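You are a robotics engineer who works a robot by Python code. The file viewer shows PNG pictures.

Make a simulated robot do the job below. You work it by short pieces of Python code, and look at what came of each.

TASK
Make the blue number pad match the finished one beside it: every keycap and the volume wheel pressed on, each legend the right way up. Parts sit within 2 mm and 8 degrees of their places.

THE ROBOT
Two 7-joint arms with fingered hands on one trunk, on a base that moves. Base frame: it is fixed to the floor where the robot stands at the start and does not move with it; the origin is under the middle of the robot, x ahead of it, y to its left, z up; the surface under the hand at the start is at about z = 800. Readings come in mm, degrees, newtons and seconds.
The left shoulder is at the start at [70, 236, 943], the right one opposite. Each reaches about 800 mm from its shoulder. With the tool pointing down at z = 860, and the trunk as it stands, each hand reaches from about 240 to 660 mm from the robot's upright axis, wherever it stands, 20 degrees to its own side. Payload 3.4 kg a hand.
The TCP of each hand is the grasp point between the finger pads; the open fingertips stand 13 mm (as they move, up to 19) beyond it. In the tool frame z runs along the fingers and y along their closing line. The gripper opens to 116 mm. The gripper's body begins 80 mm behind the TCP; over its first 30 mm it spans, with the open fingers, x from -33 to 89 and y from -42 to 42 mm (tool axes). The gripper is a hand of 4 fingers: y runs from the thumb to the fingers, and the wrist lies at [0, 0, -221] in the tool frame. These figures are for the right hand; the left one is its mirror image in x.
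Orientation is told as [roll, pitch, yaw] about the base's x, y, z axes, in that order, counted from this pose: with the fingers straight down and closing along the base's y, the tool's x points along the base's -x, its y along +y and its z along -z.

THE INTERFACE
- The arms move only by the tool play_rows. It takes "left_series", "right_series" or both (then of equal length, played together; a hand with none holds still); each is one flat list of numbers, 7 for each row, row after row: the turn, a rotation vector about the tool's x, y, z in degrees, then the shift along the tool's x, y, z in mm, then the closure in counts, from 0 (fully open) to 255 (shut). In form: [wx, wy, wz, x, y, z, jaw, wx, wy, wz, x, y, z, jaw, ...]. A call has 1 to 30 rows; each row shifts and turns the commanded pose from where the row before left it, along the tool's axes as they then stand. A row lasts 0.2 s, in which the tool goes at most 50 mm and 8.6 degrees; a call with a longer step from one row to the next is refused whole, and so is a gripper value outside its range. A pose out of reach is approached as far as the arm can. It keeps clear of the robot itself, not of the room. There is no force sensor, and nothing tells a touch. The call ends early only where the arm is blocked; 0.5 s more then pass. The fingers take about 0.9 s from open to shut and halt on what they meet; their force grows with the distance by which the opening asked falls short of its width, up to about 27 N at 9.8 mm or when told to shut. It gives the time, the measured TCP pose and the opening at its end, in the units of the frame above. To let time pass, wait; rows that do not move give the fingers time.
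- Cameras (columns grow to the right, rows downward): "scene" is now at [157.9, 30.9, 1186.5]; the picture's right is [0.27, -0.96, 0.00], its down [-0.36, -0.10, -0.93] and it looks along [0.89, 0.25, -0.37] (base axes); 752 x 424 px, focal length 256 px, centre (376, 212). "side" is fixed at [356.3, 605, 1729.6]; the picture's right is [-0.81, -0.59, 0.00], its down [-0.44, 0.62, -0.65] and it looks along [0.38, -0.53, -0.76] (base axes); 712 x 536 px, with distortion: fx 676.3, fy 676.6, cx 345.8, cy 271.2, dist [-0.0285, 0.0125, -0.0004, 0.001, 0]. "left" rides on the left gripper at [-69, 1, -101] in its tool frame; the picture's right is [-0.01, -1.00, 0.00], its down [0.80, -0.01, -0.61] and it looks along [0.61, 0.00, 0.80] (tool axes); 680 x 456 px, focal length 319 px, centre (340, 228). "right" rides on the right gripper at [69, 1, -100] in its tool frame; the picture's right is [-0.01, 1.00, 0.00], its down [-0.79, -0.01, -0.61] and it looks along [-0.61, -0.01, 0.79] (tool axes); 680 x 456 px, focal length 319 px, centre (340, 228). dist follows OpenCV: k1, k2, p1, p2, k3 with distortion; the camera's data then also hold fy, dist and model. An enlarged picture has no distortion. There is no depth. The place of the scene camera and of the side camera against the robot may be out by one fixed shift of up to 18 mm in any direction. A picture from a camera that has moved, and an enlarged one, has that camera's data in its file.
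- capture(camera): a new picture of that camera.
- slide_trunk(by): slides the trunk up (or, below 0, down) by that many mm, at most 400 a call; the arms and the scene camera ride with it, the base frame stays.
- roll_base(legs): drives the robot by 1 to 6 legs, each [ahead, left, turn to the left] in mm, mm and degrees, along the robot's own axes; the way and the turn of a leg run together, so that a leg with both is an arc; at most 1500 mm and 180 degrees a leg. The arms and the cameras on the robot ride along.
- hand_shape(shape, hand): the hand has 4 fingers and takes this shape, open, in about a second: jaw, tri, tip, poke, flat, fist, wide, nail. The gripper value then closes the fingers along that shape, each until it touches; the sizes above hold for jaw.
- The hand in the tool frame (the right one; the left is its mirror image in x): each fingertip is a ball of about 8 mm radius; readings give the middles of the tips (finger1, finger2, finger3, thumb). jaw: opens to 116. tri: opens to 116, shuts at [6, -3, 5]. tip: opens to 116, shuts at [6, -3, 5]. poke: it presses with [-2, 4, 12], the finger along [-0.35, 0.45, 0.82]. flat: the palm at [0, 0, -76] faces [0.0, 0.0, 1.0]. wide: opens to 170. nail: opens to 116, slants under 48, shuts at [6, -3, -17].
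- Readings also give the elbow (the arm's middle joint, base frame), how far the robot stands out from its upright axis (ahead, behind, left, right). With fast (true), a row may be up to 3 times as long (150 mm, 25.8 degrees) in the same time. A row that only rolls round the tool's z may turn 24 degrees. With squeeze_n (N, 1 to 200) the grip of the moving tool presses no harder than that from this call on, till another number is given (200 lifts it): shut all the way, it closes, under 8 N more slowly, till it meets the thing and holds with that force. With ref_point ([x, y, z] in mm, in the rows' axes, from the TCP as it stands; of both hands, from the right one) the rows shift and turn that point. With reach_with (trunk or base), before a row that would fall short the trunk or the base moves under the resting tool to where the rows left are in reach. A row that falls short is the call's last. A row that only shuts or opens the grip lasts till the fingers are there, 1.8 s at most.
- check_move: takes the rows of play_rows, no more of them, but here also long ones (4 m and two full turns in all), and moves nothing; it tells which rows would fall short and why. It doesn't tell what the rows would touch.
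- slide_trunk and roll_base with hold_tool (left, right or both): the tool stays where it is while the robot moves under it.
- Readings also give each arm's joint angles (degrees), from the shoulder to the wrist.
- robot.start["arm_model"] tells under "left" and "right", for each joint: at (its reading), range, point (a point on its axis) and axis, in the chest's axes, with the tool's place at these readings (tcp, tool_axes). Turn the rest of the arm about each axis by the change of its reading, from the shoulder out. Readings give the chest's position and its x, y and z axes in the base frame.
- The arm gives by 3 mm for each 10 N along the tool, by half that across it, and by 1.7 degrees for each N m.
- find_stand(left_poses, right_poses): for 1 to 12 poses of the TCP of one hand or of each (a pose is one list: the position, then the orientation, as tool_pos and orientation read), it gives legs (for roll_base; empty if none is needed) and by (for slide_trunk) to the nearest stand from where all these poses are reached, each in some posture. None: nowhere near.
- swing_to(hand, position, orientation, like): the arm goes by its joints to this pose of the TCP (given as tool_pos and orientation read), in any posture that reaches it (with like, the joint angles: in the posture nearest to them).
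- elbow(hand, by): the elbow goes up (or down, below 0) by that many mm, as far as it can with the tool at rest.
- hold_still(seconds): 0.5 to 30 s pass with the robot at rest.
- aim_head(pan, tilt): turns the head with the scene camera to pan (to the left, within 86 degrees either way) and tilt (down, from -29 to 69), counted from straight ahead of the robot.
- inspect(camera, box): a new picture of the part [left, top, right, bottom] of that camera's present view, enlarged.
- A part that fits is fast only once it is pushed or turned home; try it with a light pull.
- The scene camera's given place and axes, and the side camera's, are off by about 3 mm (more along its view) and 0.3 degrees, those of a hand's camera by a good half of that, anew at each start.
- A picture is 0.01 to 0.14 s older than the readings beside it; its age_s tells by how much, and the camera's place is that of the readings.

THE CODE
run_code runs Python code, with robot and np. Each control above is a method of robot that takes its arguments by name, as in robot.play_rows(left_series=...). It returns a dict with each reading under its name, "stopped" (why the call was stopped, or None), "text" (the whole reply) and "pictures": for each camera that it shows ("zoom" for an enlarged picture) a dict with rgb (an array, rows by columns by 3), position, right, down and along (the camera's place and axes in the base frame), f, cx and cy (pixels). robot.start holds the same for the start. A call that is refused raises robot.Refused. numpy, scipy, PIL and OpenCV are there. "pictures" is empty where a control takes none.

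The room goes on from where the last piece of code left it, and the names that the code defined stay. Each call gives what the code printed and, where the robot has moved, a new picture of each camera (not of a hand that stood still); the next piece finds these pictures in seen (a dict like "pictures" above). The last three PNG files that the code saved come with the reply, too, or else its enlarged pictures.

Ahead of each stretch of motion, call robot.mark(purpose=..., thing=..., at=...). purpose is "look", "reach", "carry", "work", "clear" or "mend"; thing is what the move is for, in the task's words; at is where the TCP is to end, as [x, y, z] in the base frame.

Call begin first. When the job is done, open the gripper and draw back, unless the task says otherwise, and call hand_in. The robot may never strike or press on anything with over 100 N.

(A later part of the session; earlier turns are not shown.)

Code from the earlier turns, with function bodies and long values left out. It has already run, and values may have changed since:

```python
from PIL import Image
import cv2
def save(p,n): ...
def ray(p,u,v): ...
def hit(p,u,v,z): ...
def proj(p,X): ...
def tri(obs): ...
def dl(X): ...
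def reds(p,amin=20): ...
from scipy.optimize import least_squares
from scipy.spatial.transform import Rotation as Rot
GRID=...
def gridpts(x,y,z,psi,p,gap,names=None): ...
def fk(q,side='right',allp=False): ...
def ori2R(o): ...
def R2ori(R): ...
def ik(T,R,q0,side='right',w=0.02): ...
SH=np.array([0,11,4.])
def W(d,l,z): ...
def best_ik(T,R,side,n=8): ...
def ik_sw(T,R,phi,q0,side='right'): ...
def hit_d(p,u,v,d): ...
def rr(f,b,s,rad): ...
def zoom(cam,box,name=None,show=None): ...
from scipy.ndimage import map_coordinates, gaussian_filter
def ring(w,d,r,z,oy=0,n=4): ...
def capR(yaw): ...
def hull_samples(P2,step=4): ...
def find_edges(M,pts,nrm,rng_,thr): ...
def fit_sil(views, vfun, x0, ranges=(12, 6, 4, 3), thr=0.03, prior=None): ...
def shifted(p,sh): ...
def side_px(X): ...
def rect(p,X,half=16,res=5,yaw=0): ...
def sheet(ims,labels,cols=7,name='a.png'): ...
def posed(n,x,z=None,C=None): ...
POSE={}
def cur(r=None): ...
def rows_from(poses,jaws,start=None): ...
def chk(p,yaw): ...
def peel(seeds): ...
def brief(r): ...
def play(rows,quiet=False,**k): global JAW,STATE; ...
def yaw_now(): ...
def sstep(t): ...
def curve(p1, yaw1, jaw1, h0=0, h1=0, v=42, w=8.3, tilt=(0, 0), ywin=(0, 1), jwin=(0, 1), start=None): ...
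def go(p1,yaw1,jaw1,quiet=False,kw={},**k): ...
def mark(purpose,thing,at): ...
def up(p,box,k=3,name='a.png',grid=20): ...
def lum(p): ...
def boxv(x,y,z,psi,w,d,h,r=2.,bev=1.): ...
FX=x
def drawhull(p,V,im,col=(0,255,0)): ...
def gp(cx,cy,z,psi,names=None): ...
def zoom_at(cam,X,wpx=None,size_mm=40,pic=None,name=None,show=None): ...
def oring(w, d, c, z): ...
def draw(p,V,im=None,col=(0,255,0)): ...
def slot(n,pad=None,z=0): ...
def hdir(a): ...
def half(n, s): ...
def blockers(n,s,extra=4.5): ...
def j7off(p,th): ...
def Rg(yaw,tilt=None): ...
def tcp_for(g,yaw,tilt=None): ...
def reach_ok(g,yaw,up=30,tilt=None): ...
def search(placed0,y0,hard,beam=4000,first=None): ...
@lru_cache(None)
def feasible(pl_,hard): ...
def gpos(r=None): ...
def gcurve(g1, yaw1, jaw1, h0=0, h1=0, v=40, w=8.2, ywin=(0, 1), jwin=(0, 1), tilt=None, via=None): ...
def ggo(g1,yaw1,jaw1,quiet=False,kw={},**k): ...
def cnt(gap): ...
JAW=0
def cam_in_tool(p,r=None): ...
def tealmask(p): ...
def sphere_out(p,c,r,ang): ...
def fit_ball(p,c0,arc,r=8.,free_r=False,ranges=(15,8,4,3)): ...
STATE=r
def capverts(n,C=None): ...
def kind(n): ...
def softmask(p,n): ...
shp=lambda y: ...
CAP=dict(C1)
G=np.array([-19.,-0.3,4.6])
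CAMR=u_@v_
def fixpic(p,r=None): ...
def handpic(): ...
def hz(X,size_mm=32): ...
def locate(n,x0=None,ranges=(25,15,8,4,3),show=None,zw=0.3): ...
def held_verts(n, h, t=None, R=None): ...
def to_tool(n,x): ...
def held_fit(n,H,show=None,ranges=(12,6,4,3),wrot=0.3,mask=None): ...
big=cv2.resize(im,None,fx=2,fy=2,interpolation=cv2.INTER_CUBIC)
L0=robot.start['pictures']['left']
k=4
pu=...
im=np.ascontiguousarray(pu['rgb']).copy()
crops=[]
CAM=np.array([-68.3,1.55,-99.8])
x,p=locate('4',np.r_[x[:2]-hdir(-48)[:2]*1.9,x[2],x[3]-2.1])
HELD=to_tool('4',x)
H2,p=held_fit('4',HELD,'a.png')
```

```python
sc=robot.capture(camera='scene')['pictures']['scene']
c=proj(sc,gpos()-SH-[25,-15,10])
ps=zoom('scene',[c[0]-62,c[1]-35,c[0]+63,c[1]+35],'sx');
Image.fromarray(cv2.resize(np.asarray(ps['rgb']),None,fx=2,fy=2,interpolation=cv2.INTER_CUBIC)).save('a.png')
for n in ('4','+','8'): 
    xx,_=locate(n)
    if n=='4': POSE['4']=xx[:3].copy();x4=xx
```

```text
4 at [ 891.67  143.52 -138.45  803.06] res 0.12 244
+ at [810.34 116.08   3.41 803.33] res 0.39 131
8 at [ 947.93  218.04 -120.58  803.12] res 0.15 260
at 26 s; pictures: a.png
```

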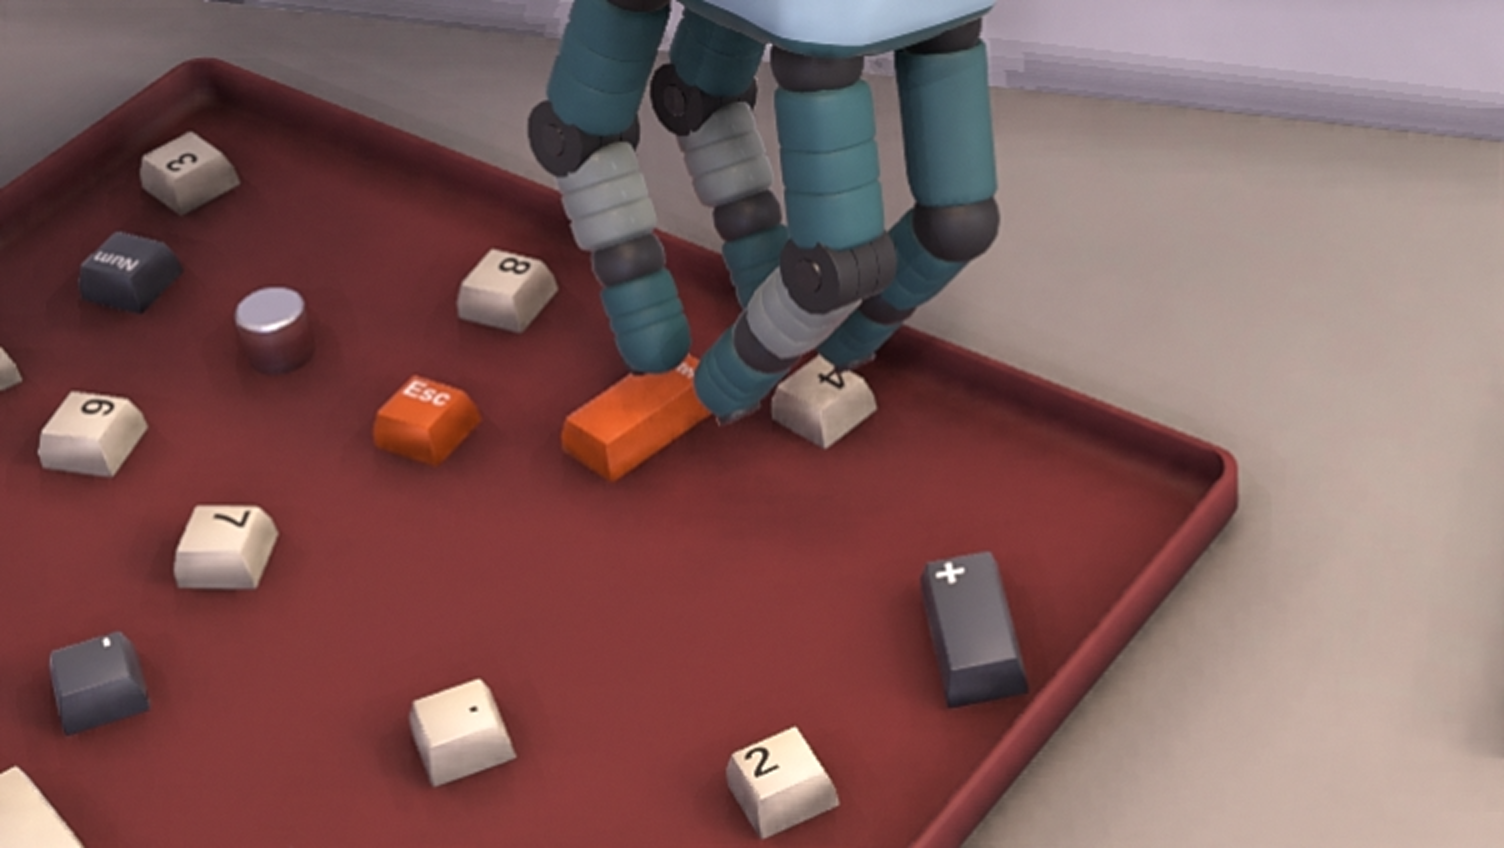

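```python
t,R=cur()
X={n:locate(n)[0] for n in('4','8')}
# shift of the scene camera that puts caps 4 and 8 where the hand camera sees them
def vf(y,k): n=('4','8')[k];return posed(n,X[n],z=X[n][3])-y
x0=SH.copy()
for it in range(2):
    pp=shifted(ps,x0);print([proj(pp,posed(n,X[n],z=X[n][3]).mean(0)).round(0) for n in X])
    obsc=np.array([[824/2,402/2],[506/2,290/2]])
    s=least_squares(lambda y:np.r_[(np.array([proj(shifted(ps,y),posed(n,X[n],z=X[n][3]).mean(0)) for n in X])-obsc).ravel(),(y-SH)*0.05],x0);x0=s.x
y,e,m=fit_sil([(ps,softmask(ps,'4'))]*2,vf,x0,ranges=(6,4,3),prior=lambda y:(y-x0)*0.05);print('scene shift',y.round(2),e,m)
pp=shifted(ps,y);im=np.ascontiguousarray(ps['rgb']).copy()
for n in X: draw(pp,posed(n,X[n],z=X[n][3]),im)
ph=hz(t+R@[19,0,5],45);pn=hz(gpos(),34)
for i,arc,p_ in [(1,(-120,50),ph),(2,(130,300),ph),(0,(-110,50),pn),(3,(130,290),pn)]:
    c,rad,e=fit_ball(p_,t+R@STATE['left_fingertips'][i],arc,r=7.75,ranges=(25,15,8,4,3));print(i,(R.T@(c-t)).round(2),round(e,2))
    cv2.polylines(im,[(sphere_out(pp,c,7.75,np.linspace(0,6.3,80))*16).astype(np.int32)],True,(255,255,0),1,cv2.LINE_AA,4)
    if i in(1,2):
        c2,rad,e=fit_ball(pp,c,(0,170) if i==1 else (110,230),r=7.75,ranges=(8,4,3))
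        Xt,err=tri([(p_,*proj(p_,c)),(pp,*proj(pp,c2))]);print('   two-view',(R.T@(Xt-t)).round(2),err,'along ray',np.linalg.norm(Xt-p_['position'])-np.linalg.norm(c-p_['position']))
Image.fromarray(cv2.resize(im[100:260,210:480],None,fx=5,fy=5,interpolation=cv2.INTER_CUBIC)).save('a.png')
```

```text
4 at [ 891.66  143.52 -138.45  803.04] res 0.12 247
8 at [ 947.93  218.03 -120.58  803.12] res 0.15 260
[array([407., 203.]), array([248., 148.])]
[array([412., 201.]), array([253., 145.])]
scene shift [ 0.38 13.29  2.75] 0.2430732876754102 78
1 [18.33 11.5   5.15] 0.52
   two-view [19.09 11.79  5.81] [array([-2.2,  1.7]), array([0.4, 0.4])] along ray 1.0090189399371639
2 [ 18.19 -11.65   4.94] 0.52
   two-view [ 18.69 -11.88   5.71] [array([ 1.4, -1. ]), array([-0.5, -0.2])] along ray 0.9339028860597409
0 [-19.12  11.14   3.49] 0.59
3 [-18.73 -11.47   4.85] 0.41
at 26 s; pictures: a.png
```

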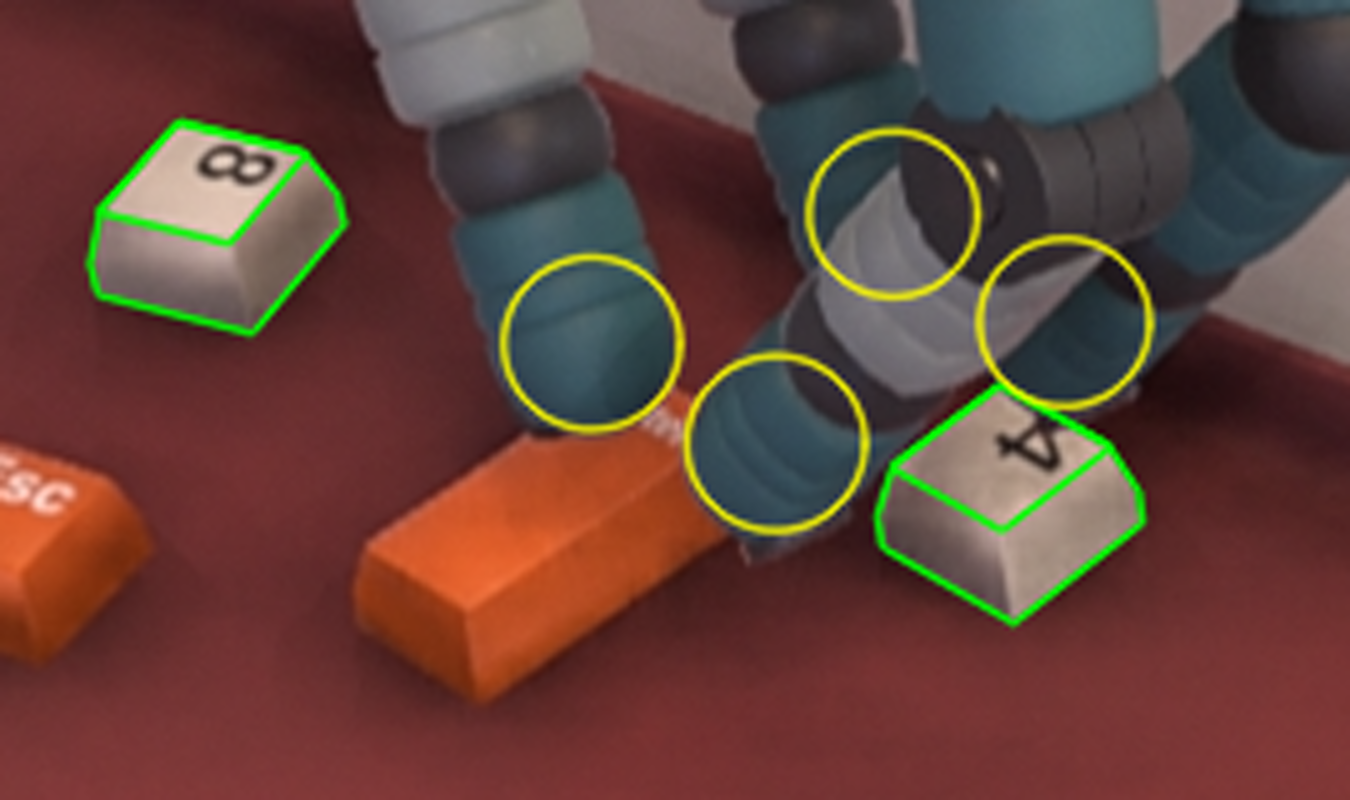

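```python
x,p=locate('4')
g=np.r_[x[:2],x[3]+CAP['h']-1.2]
mark('mend','keycap 4',tcp_for(g,x[2]+90))
poses,j=gcurve(g,x[2]+90,cnt(23),v=7,h1=6);j=[cnt(23)]*len(j)
r=play([0,0,0,0,0,0,cnt(23)]+rows_from(poses,j))
x,p=locate('4');print(gpos(),'delta',gpos()[2]-x[3]-CAP['h'])
r=play([0,0,0,0,0,0,255],squeeze_n=5)
x,p=locate('4',x,show='a.png');print(gpos(),'delta',gpos()[2]-x[3]-CAP['h']);HELD=to_tool('4',x);PGRIP=p
```

```text
4 at [ 891.66  143.52 -138.45  803.04] res 0.12 247
t 28.4 pos [881.1, 154.7, 823.6] ori [0.0, 16.9, -48.7] gap 22.1 stop None 
  tips [[-18.4, 19.2, 4.5], [19.5, 19.7, 5.0], [19.6, -18.7, 5.1], [-18.9, -20.1, 4.4]] q [108.3, 82.4, -120.9, 74.8, -83.8, 95.2, -88.0]
4 at [ 891.94  142.58 -138.6   802.95] res 0.18 245
[891.99051934 141.84903767 813.67531583] delta 0.6406900704204777
t 29.2 pos [881.3, 154.9, 823.9] ori [0.2, 16.8, -48.4] gap 8.0 stop None 
  tips [[-19.0, 14.6, 5.2], [18.7, 8.5, 4.9], [18.7, -8.8, 4.9], [-19.3, -14.5, 5.4]] q [108.4, 82.5, -120.9, 74.8, -83.9, 95.1, -87.9]
4 at [ 892.5   142.92 -138.02  803.  ] res 0.16 185
[892.2809538 142.1041843 814.0037505] delta 0.9172981373245097
at 29 s; pictures: scene, left, side, a.png
```

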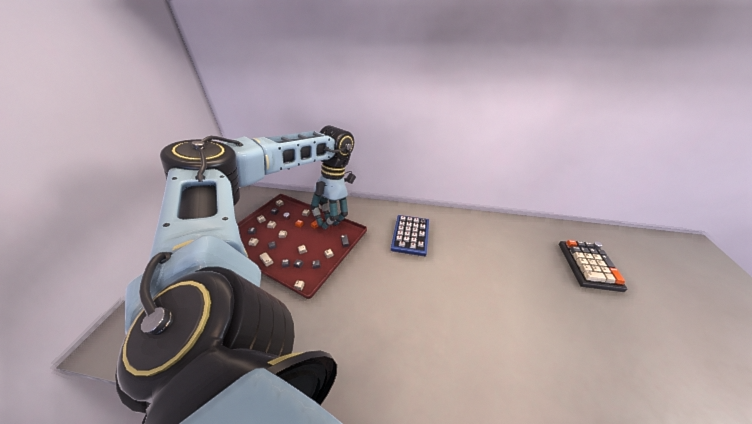

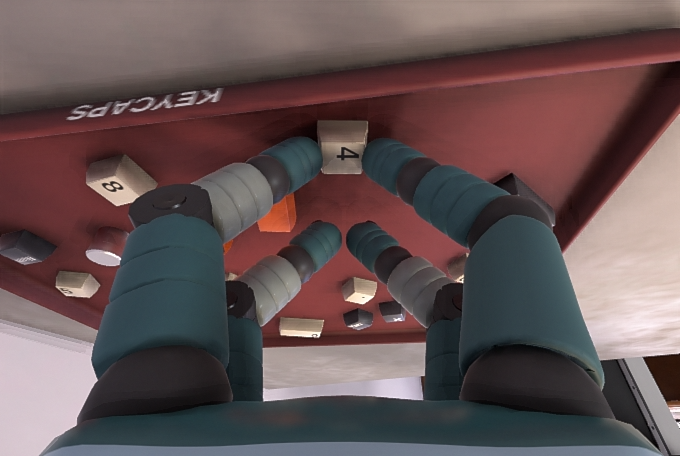

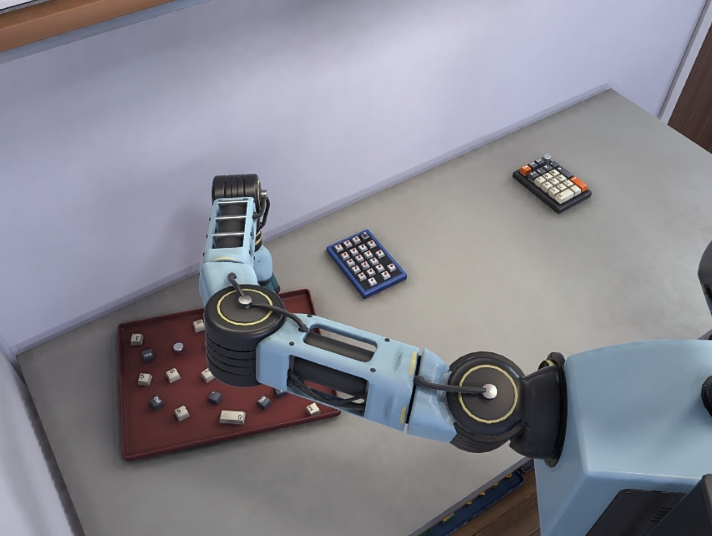

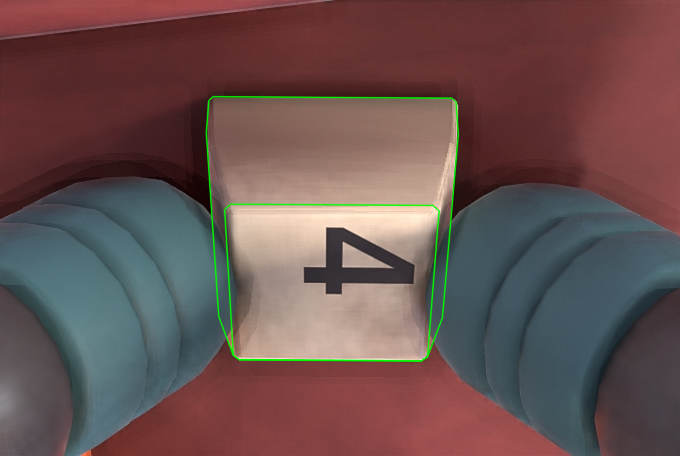

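```python
mark('carry','keycap 4',tcp_for(slot('4',z=831),66.8))
r=ggo(gpos()+[0,0,22],yaw_now(),JAW,v=8)
H2,p=held_fit('4',HELD,'a.png')
```

```text
t 30.6 pos [883.3, 155.7, 845.1] ori [-0.3, 17.3, -48.7] gap 7.2 stop None 
  tips [[-18.9, 13.7, 5.2], [19.5, 6.2, 4.9], [18.9, -6.4, 4.3], [-18.9, -13.1, 4.9]] q [110.1, 82.7, -119.0, 74.6, -84.3, 99.1, -88.2]
  pinch at [894.1 142.9 835.1] aim [892.3 142.1 836. ]
held shift [-0.13 -0.17 -0.18] rot [ 1.   1.  -0.3] res 0.12 171 | base-pinch [ -0.04   0.66 -11.18]
at 31 s; pictures: scene, left, side, a.png
```

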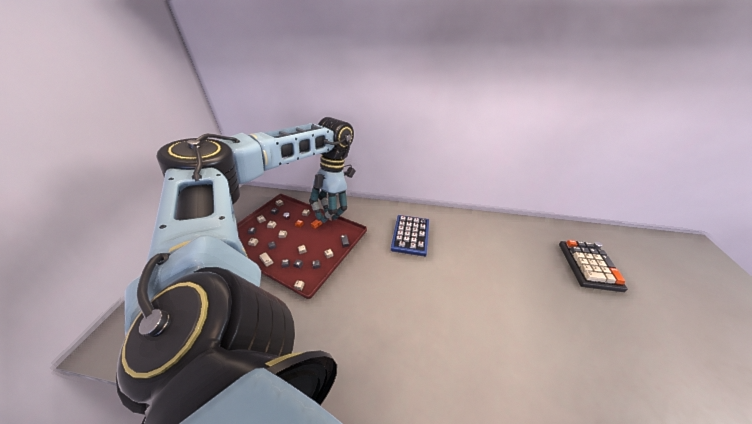

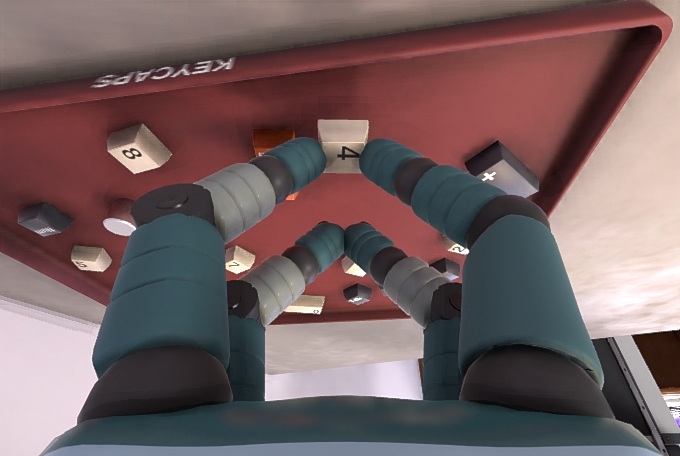

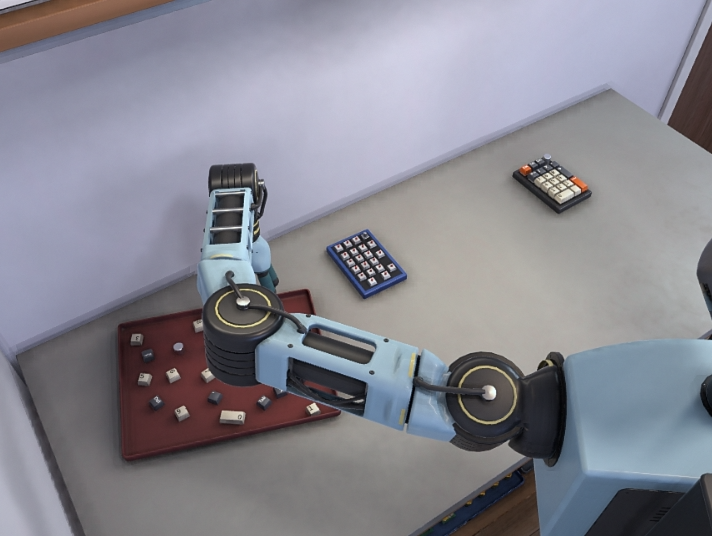

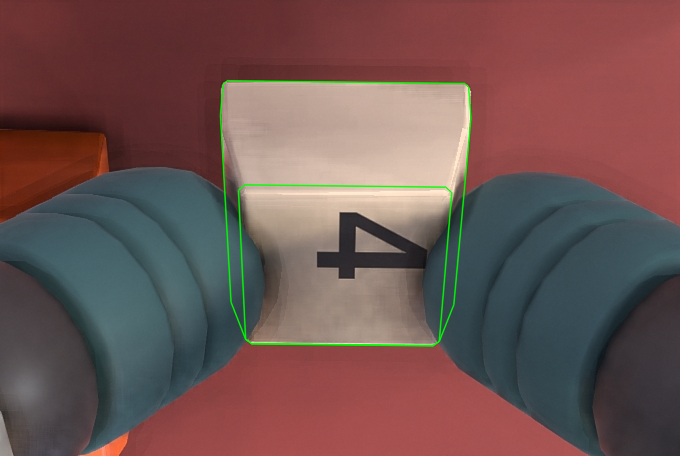

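```python
HELD=H2
def held_pose(H=None):
    H=H or HELD;t,R=cur();c=t+R@H[0];Rc=R@H[1]
    return c,np.degrees(np.arctan2(Rc[1,1],Rc[0,1])),Rc
def wrap(a): return (a+180)%360-180
def aim_for(cbase,capyaw,th_hint,H=None):
    # pinch position and hand yaw that put the held cap's base at cbase with this yaw
    H=H or HELD;Rc=Rg(0)@H[1];y0=np.degrees(np.arctan2(Rc[1,1],Rc[0,1]))
    th=th_hint+wrap(capyaw-y0-th_hint)
    return np.asarray(cbase)-Rg(th)@(H[0]-G),th
PAD=np.array([799.5,-62.5,-23.2])
g,th=aim_for(slot('4',z=834),PAD[2],66.8);print(g,th)
r=ggo(g,th,JAW,h0=25,h1=25)
p=hz(slot('5',z=824),125);save(p,'a.png');PH=p
p=hz(held_pose()[0],40);Image.fromarray(draw(p,capverts('4')@held_pose()[2].T+held_pose()[0])).save('b.png')
```

```text
[802.60623932 -32.24304347 845.17824096] 66.6708930587372
t 34.3 pos [793.8, -47.6, 854.1] ori [0.1, 17.1, 66.7] gap 7.4 stop None 
  tips [[-18.9, 13.7, 5.2], [19.5, 6.2, 4.9], [18.9, -6.4, 4.3], [-19.0, -12.9, 4.1]] q [111.1, 77.3, -118.5, 95.2, -75.0, 68.2, 49.7]
  pinch at [800.7 -32.3 844.1] aim [802.6 -32.2 845.2]
at 34 s; pictures: scene, left, side, a.png, b.png
```

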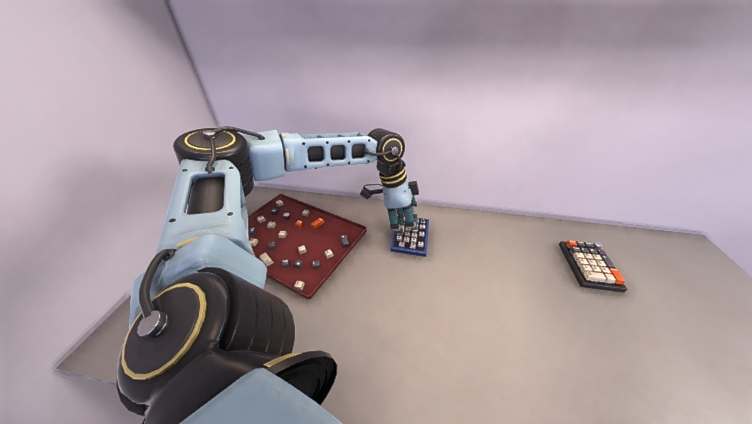

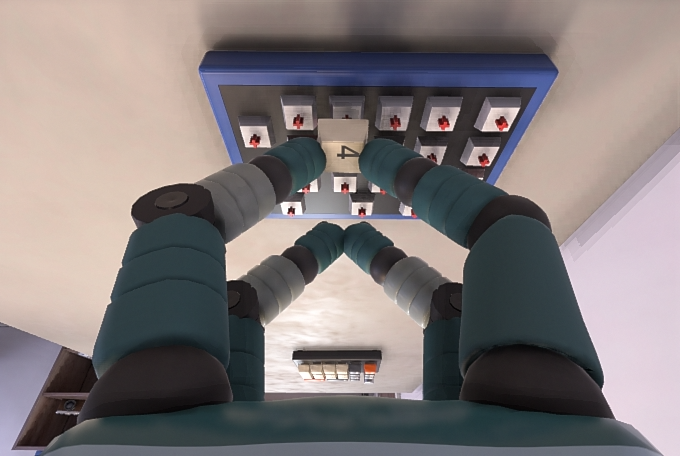

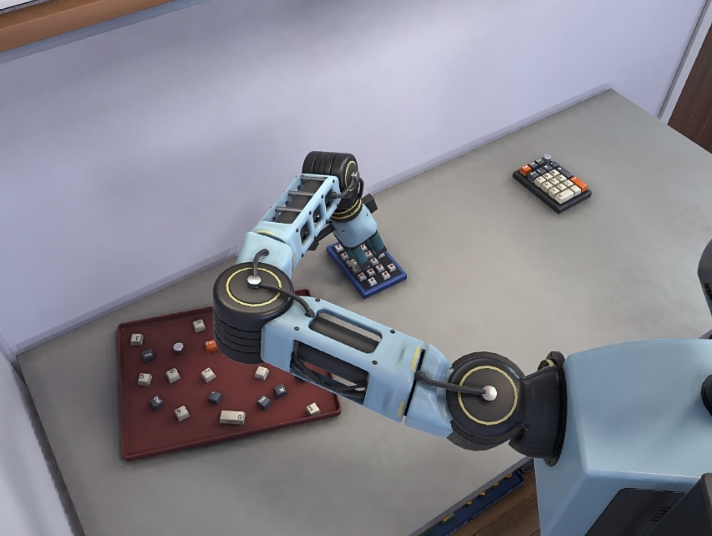

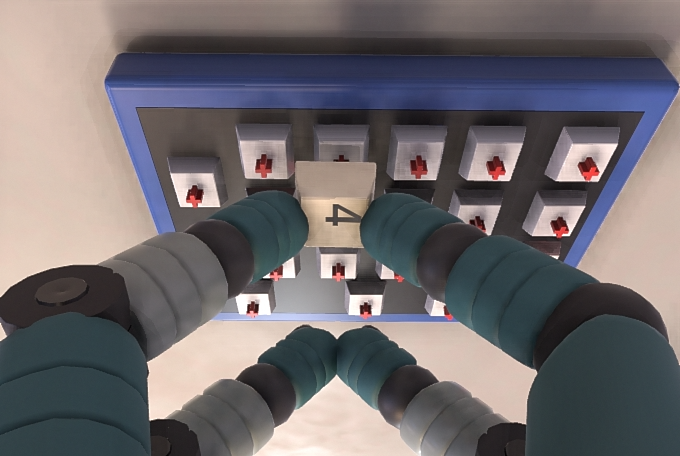

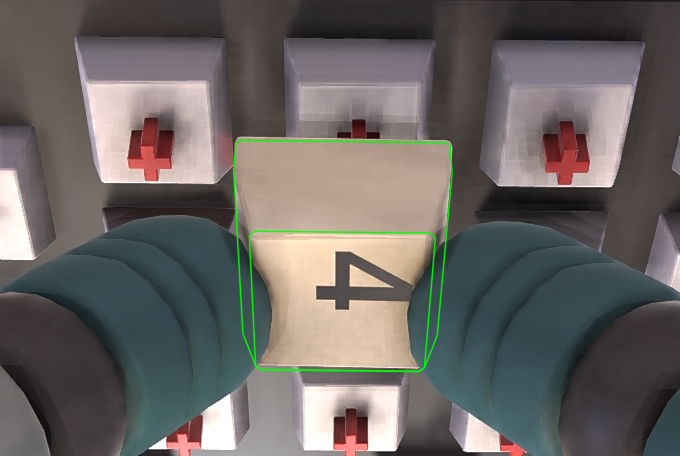

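```python
def redmask(p):
    a=np.log(gaussian_filter(np.asarray(p['rgb']).astype(float),(0.6,0.6,0))+8);return a[...,0]-a[...,1]
def stemv(n,pad,zt,hs,a=2.0,b=.62):
    c=slot(n,pad);P=np.array([(sx*u,sy*v,z) for u,v in[(a,b),(b,a)] for sx in(1,-1) for sy in(1,-1) for z in(zt-hs,zt)])
    return P@capR(pad[2]).T+c
vis=['0','1','7','Num','Esc','Tab','/','6','+','Enter']
SVW={n:hz(slot(n,z=822),20) for n in vis}
# start each stem from its red blob
cen={}
for n,p in SVW.items():
    c=proj(p,slot(n,z=821.5));b=[(np.linalg.norm(cc-c),cc) for cc,s in reds(p,150)];cen[n]=min(b,key=lambda t:t[0])[1]
s=least_squares(lambda y:np.concatenate([proj(SVW[n],slot(n,y[:3],y[3]))-cen[n] for n in vis]),[*PAD,822]);print(s.x.round(2),np.abs(s.fun).max())
v2=[n for n in vis if n!='/']
def stem_fit(y0):
    bb={}
    for n in v2:
        p=SVW[n];m=(redmask(p)>0.45).astype(np.uint8);k,l,st,c=cv2.connectedComponentsWithStats(m);i=np.argmin(np.linalg.norm(c[1:]-cen[n],axis=1)+1e3*(st[1:,4]<150))+1
        bb[n]=np.array([st[i,0]-.5,st[i,1]-.5,st[i,0]+st[i,2]-.5,st[i,1]+st[i,3]-.5])
    def f(y):
        o=[]
        for n in v2:
            P=proj(SVW[n],stemv(n,y[:3],y[3],y[4],y[5]));o.append(np.r_[P.min(0),P.max(0)]-bb[n])
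        return np.concatenate(o)
    return least_squares(f,y0,loss='soft_l1')
s=stem_fit([*s.x[:3],s.x[3]+1.8,3.6,2.0]);print(s.x.round(2),s.fun.round(1).reshape(-1,4));SF=s.x
ims=[]
for n in v2[:6]:
    p=SVW[n];im=np.ascontiguousarray(p['rgb']).copy();V=stemv(n,SF[:3],*SF[3:6]);drawhull(p,V[:8],im);drawhull(p,V[8:],im)
    c=slot(n,SF[:3]);zt=SF[3]-SF[4]
    for w_,z_ in[(11,zt),(14,zt-5)]: cv2.polylines(im,[(proj(p,ring(w_,w_,.01,z_)@capR(SF[2]).T+c)*16).astype(np.int32)],True,(0,255,255),1,cv2.LINE_AA,4)
    u,v=np.clip(cen[n].astype(int),[190,170],[490,286]);ims.append(im[v-170:v+170,u-190:u+190])
sheet(ims,v2,3)
```

```text
[799.32 -62.52 -23.05 824.13] 9.443682746960292
[799.24 -62.74 -23.15 824.77   4.32   1.86] [[-0.5 -0.1  1.8 -1.3]
 [ 0.7 -0.3 -0.3  0.1]
 [-0.4 -0.   0.4 -0.7]
 [ 0.5 -0.2  0.9 -0.4]
 [-1.3  0.  -0.2 -0.2]
 [-0.9  0.4 -0.2 -1.9]
 [ 1.2  0.1 -0.6  1.5]
 [ 0.5  0.3 -0.6  1.9]
 [-0.4  0.7  0.2 12.4]]
at 34 s; pictures: a.png
```

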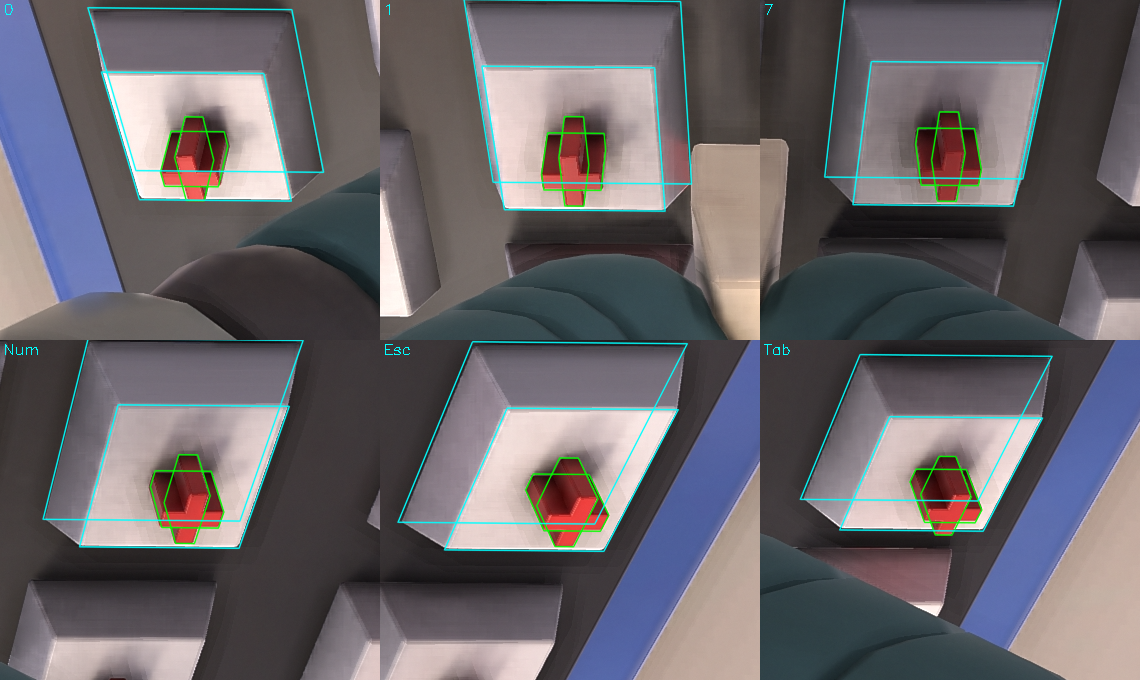

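```python
PAD=SF[:3].copy();ZS=SF[3]
def bluemask(p):
    a=gaussian_filter(np.asarray(p['rgb']).astype(float),(0.7,0.7,0));return (a[...,2]-a[...,0])/(a.sum(2).mean()*.5+a.sum(2)*.5)
FR=dict(wi=79.,di=121.,zi=-9.5,wo=91.3,do=133.4,zb=-23.,zo=-9.5,cy=1.85,bev=1.,r=2.)
def frame_pts(y,F):
    Rm=capR(y[2]);c=np.array([y[0],y[1],y[3]])
    inner=np.array([(sx*F['wi']/2,F['cy']+sy*F['di']/2,F['zi']) for sx,sy in[(1,1),(-1,1),(-1,-1),(1,-1)]])@Rm.T+c
    outer=(boxv(0,0,0,90,F['wo'],F['do'],F['zo']-F['zb'],F['r'],F['bev'])+[0,F['cy'],F['zb']])@Rm.T+c
    return inner,outer
def pad_fit(p,y0,F0=None,free=(),ranges=(10,6,3,3),show=None,wpri=0.05):
    F0=F0 or FR;M=bluemask(p);a=np.asarray(p['rgb']).astype(float)
    teal=gaussian_filter((((a[...,1]-a[...,0])>6)&(a[...,2]-a[...,1]<0.22*a[...,2])).astype(float),1.5)>0.3
    Fy=lambda y:dict(F0,**dict(zip(free,y[4:])))
    def vf(y,k): return frame_pts(y,Fy(y))[k]
    x0=np.r_[y0,[F0[k] for k in free]]
    Ms=[np.where(teal,np.nan,-M),np.where(teal,np.nan,M)]
    Ms=[np.nan_to_num(m,nan=0.) if False else m for m in Ms]
    y,e,m=fit_sil([(p,Ms[0]),(p,Ms[1])],vf,x0,ranges=ranges,thr=0.05,prior=lambda y:(y-x0)*wpri)
    if show:
        im=np.ascontiguousarray(p['rgb']).copy()
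        for V in frame_pts(y,Fy(y)): drawhull(p,V,im)
        for n in GRID: cv2.circle(im,tuple((proj(p,slot(n,y[:3],y[3]))*16).astype(int).tolist()),24,(255,255,0),-1,cv2.LINE_AA,4)
        Image.fromarray(cv2.resize(im,None,fx=1.5,fy=1.5)).save(show)
    return y,e,m
def find_edges(M,pts,nrm,rng_,thr):
    s=np.arange(-rng_,rng_+.01,.5)
    X=pts[:,None,:]+nrm[:,None,:]*s[None,:,None]
    v=map_coordinates(M,[X[...,1],X[...,0]],order=1,mode='nearest')
    g=np.nan_to_num(v[:,:-4]-v[:,4:],nan=-1.);sc=s[2:-2];k=np.argmax(g,1);ar=np.arange(len(k));gm=g[ar,k]
    w=np.clip(g-0.6*gm[:,None],0,None)*(np.abs(sc[None]-sc[k][:,None])<3)
    d=(w*sc).sum(1)/(w.sum(1)+1e-9)
    ok=(gm>thr)&(pts[:,0]>3)&(pts[:,1]>3)&(pts[:,0]<M.shape[1]-4)&(pts[:,1]<M.shape[0]-4)&~np.isnan(v).any(1)
    return pts+nrm*d[:,None],ok
p=hz(slot('5',z=815),135);PH=p
free=('wi','di','zi','wo','do','zb','zo','cy')
y,e,m=pad_fit(p,np.r_[PAD,ZS],free=free,ranges=(15,10,6,3,3),show='a.png',wpri=np.r_[[100]*4,[.05]*len(free)]);print(y.round(2),e,m)
```

```text
[799.24 -62.74 -23.15 824.77  78.65 120.53  -9.38  91.31 133.26 -23.39
 -10.07   1.79] 0.10110836758298475 490
at 34 s; pictures: a.png
```

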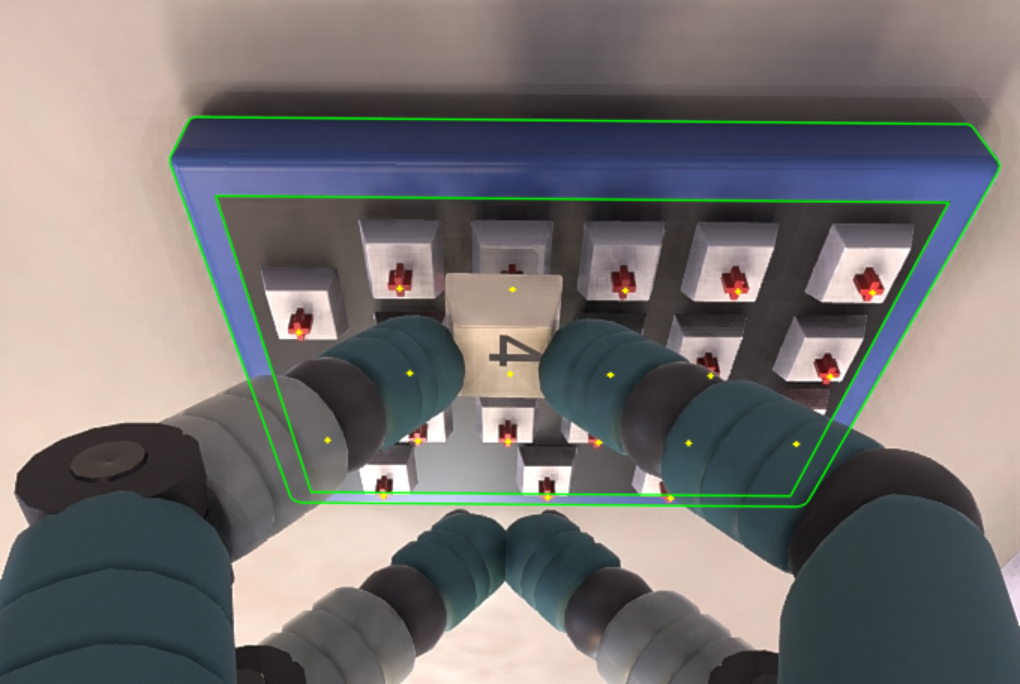

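```python
FR.update(dict(zip(free,y[4:])))
def finger_mask(p,grow=2):
    t,R=cur();m=np.zeros(p['rgb'].shape[:2],np.uint8)
    a=gaussian_filter(np.asarray(p['rgb']).astype(float),(1,1,0))
    m=((a[...,1]>a[...,0]*1.13+2)&(a[...,2]<a[...,1]*1.35+2)).astype(np.uint8)
    m=cv2.morphologyEx(m,cv2.MORPH_OPEN,np.ones((5,5),np.uint8))
    return cv2.dilate(m,np.ones((2*grow+1,2*grow+1),np.uint8))>0
_find_edges=find_edges
def find_edges(M,pts,nrm,rng_,thr):
    if M.ndim==2: return _find_edges(M,pts,nrm,rng_,thr)
    s=np.arange(-rng_,rng_+.01,.5);X=pts[:,None,:]+nrm[:,None,:]*s[None,:,None]
    v=np.stack([map_coordinates(M[...,c],[X[...,1],X[...,0]],order=1,mode='nearest') for c in range(3)],-1)
    g=np.nan_to_num(np.linalg.norm(v[:,:-4]-v[:,4:],axis=2),nan=-1.);sc=s[2:-2];k=np.argmax(g*(1-0.3*np.abs(sc)/rng_),1);gm=g[np.arange(len(k)),k]
    w=np.clip(g-0.6*gm[:,None],0,None)*(np.abs(sc[None]-sc[k][:,None])<2.5);d=(w*sc).sum(1)/(w.sum(1)+1e-9)
    ok=(gm>thr*2)&(pts[:,0]>3)&(pts[:,1]>3)&(pts[:,0]<M.shape[1]-4)&(pts[:,1]<M.shape[0]-4)&~np.isnan(v).any((1,2))
    return pts+nrm*d[:,None],ok
def rgbmask(p,n=None):
    a=np.log(gaussian_filter(np.asarray(p['rgb']).astype(float),(0.7,0.7,0))+15);a[finger_mask(p)]=np.nan;return a
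H3,p=held_fit('4',HELD,'a.png',ranges=(9,6,4,3),mask=rgbmask,wrot=0.5)
c,yw,Rc=held_pose(H3);print('cap',c.round(2),yw,'tilt',np.degrees(np.arccos(Rc[2,2])),Rc[:,2].round(3),'target',slot('4',z=ZS))
```

```text
held shift [ 0.09  0.1  -0.28] rot [-0.3 -0.8  0.1] res 0.16 167 | base-pinch [ -0.54  -0.15 -11.45]
cap [800.17 -32.43 832.66] -23.07894967866955 tilt 1.9773867622421615 [-0.006  0.034  0.999] target [801.71349405 -32.72523478 824.77011747]
at 34 s; pictures: a.png
```

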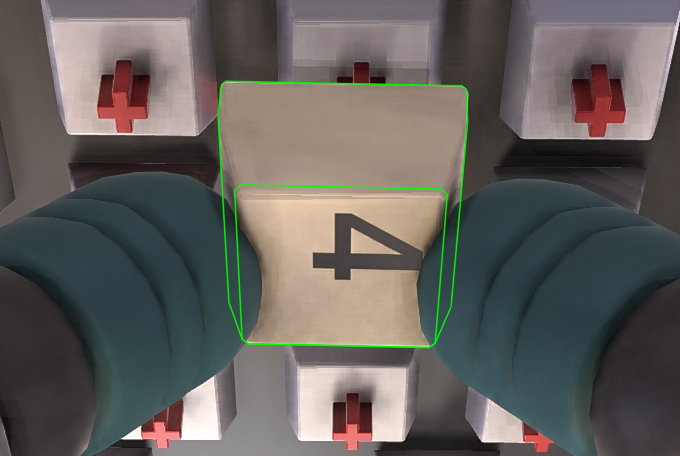

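```python
HELD=H3
def nudge(d,dyaw=0.,jaw=None,v=5.,still=0,quiet=True,**kw):
    # shift the pinch by d (base axes) and turn about the vertical through it
    t,R=cur();g=t+R@G;d=np.asarray(d,float);k=max(1,int(np.ceil(np.linalg.norm(d)/v)));jaw=JAW if jaw is None else jaw;poses=[]
    for u in np.arange(1,k+1)/k:
        R2=Rot.from_euler('z',dyaw*u,degrees=True).as_matrix()@R;poses.append((g+d*u-R2@G,R2))
    poses+=[poses[-1]]*still
    return play(rows_from(poses,[jaw]*len(poses)),quiet,**kw)
def see_pad(show=None):
    global PAD,ZS
    p=hz(np.r_[PAD[:2],815],140)
    y,e,m=pad_fit(p,np.r_[PAD,ZS],ranges=(16,10,6,3,3),show=show);print('pad',y.round(2),'res',round(e,2),m)
    PAD=y[:3].copy();ZS=y[3];return p
def see_held(n,show='a.png',**k):
    global HELD
    HELD,p=held_fit(n,HELD,show,ranges=k.get('ranges',(9,6,4,3)),mask=rgbmask,wrot=0.5)
    c,yw,Rc=held_pose();off=c-slot(n,z=ZS)
    print('cap-stem top',off.round(2),'yaw err',round(wrap(yw-PAD[2]),2),'tilt',np.degrees(Rc[:2,2]).round(1),'gap',STATE['left_finger_gap'],'tips y',[t[1] for t in STATE['left_fingertips']])
    return off,wrap(yw-PAD[2])
off=held_pose()[0]-slot('4',z=ZS)
nudge(-off+[0,0,1.0],v=4)
see_pad();off,dy=see_held('4')
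```

```text
pad [798.36 -63.17 -23.12 823.04] res 0.14 465
held shift [ 0.06 -0.03 -0.06] rot [ 0.1 -0.6  0.4] res 0.17 168 | base-pinch [ -0.51  -0.24 -11.51]
cap-stem top [0.37 0.78 1.47] yaw err 0.42 tilt [-0.8  2.1] gap 7.4 tips y [13.7, 6.2, -6.4, -12.9]
at 35 s; pictures: scene, left, side, a.png
```

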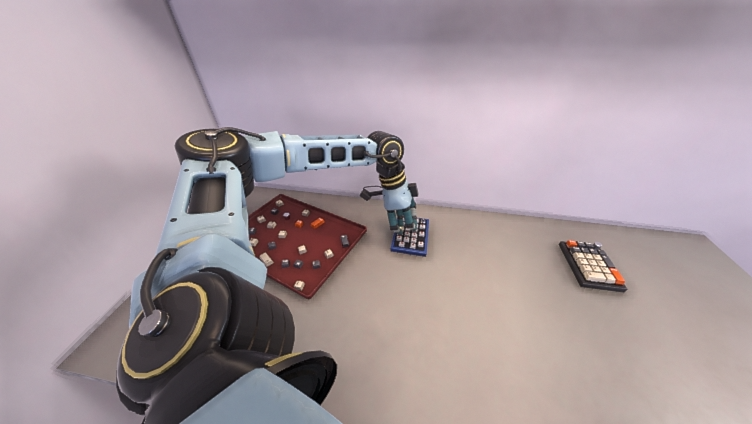

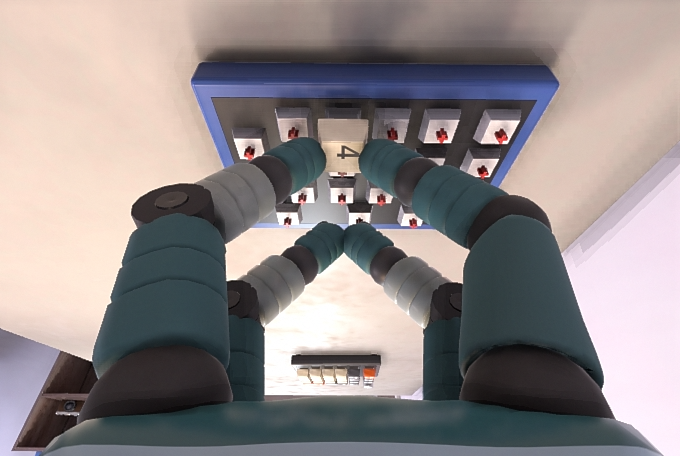

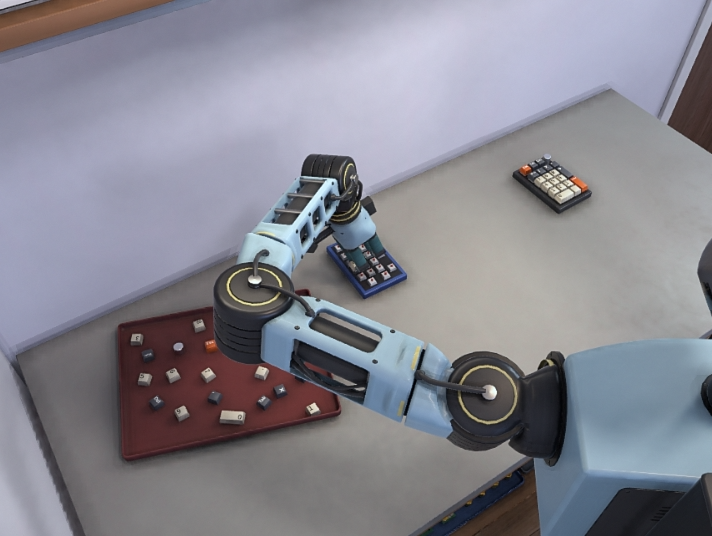

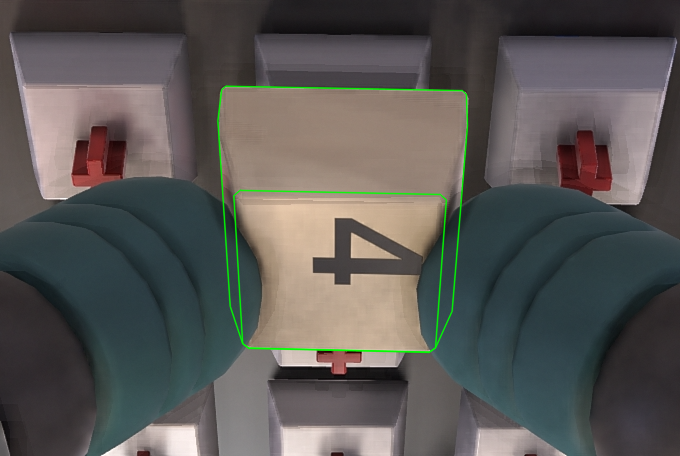

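```python
def steps(ds,jaws=None,quiet=True,**kw):
    t,R=cur();rows=[]
    for i,d in enumerate(ds): rows+=[0.,0.,0.,*map(float,R.T@np.asarray(d,float)),float(JAW if jaws is None else jaws[i])]
    return play(rows,quiet,**kw)
mark('work','keycap 4',cur()[0]-[0,0,5])
steps([[-off[0],-off[1],-0.5],[0,0,-1.5],[0,0,-1.5],[0,0,-1.0]])
see_pad();off,dy=see_held('4');brief(STATE)
```

```text
pad [798.25 -63.21 -23.11 825.75] res 0.12 470
held shift [0.06 0.21 0.02] rot [ 1.  -0.2 -0.1] res 0.19 167 | base-pinch [ -0.42  -0.02 -11.49]
cap-stem top [-0.12 -0.44 -3.39] yaw err 0.31 tilt [-1.2  1. ] gap 7.4 tips y [13.7, 6.2, -6.4, -12.9]
t 36.2 pos [794.1, -48.9, 843.9] ori [0.0, 17.3, 66.7] gap 7.4 stop None 
  tips [[-18.9, 13.7, 5.2], [19.5, 6.2, 4.9], [18.9, -6.4, 4.3], [-19.0, -12.9, 4.1]] q [109.6, 76.8, -118.9, 94.4, -75.0, 66.5, 49.1]
at 36 s; pictures: scene, left, side, a.png
```

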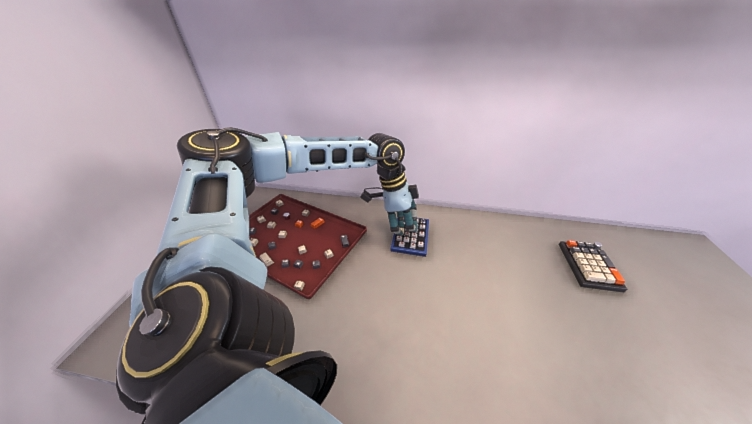

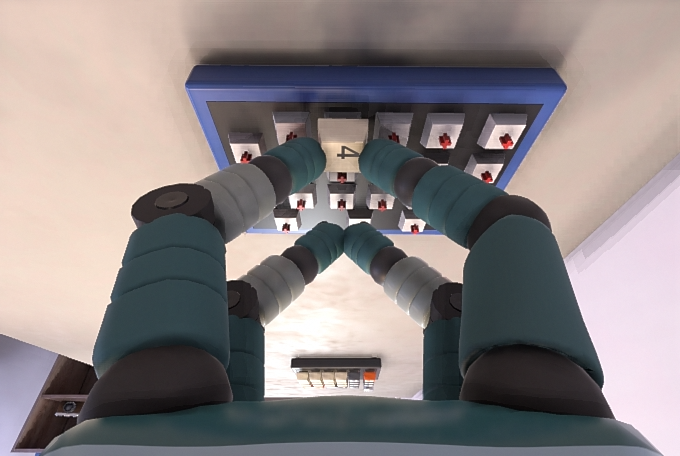

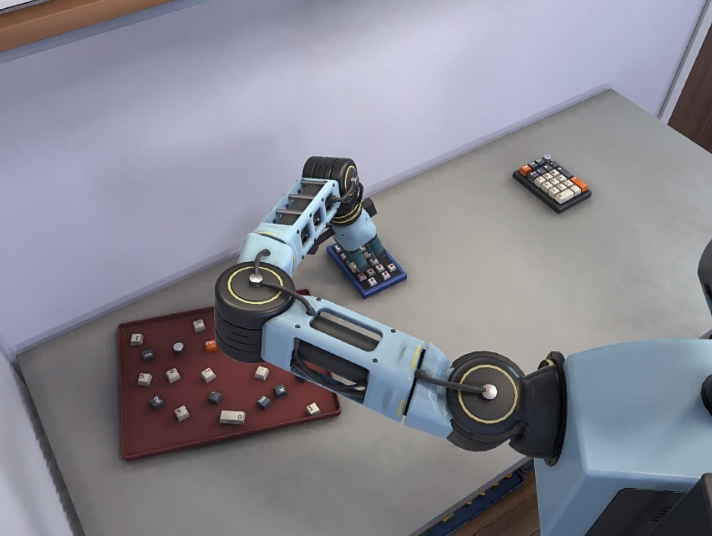

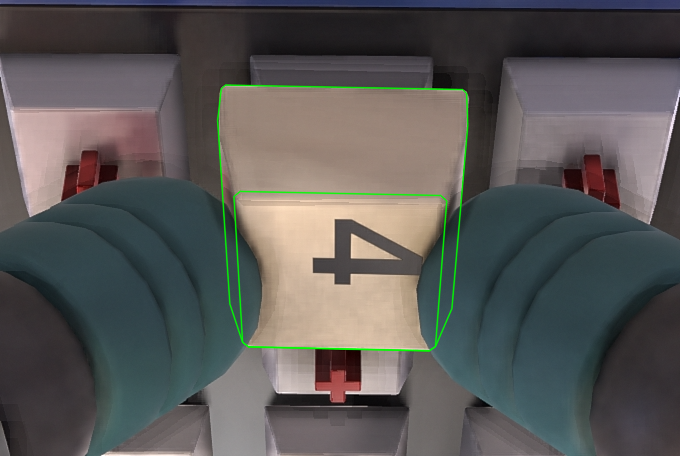

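```python
p=fixpic(zoom('left',[280,335,394,411]));PF=p
Lm=-lum(p)
def vf(y,k): return frame_pts(y,FR)[1]
y0=np.r_[FX[0]-4.5-1.85*np.cos(np.radians(-20)),FX[1]+3.5,-19.5,ZS]
im=np.ascontiguousarray(p['rgb']).copy()
y,e,m=fit_sil([(p,Lm)],vf,y0,ranges=(20,12,6,3),thr=0.3,prior=lambda y:(y-y0)*[.1,.1,.3,.3]);print(y.round(2),e,m,y0);FINP=y
drawhull(p,vf(y,0),im)
for n in('Esc','7','0'): draw(p,capverts(n)@capR(y[2]).T+slot(n,y[:3],y[3]-4.3),im,(0,255,255))
Image.fromarray(np.r_[cv2.resize(im[100:400],None,fx=2,fy=2),cv2.resize(np.asarray(p['rgb'])[100:400],None,fx=2,fy=2)]).save('a.png')
```

```text
[ 614.29 -458.14  -20.67  826.26] 0.1471209592853185 183 [ 612.06664215 -455.7584444   -19.5         825.75389512]
at 36 s; pictures: a.png
```

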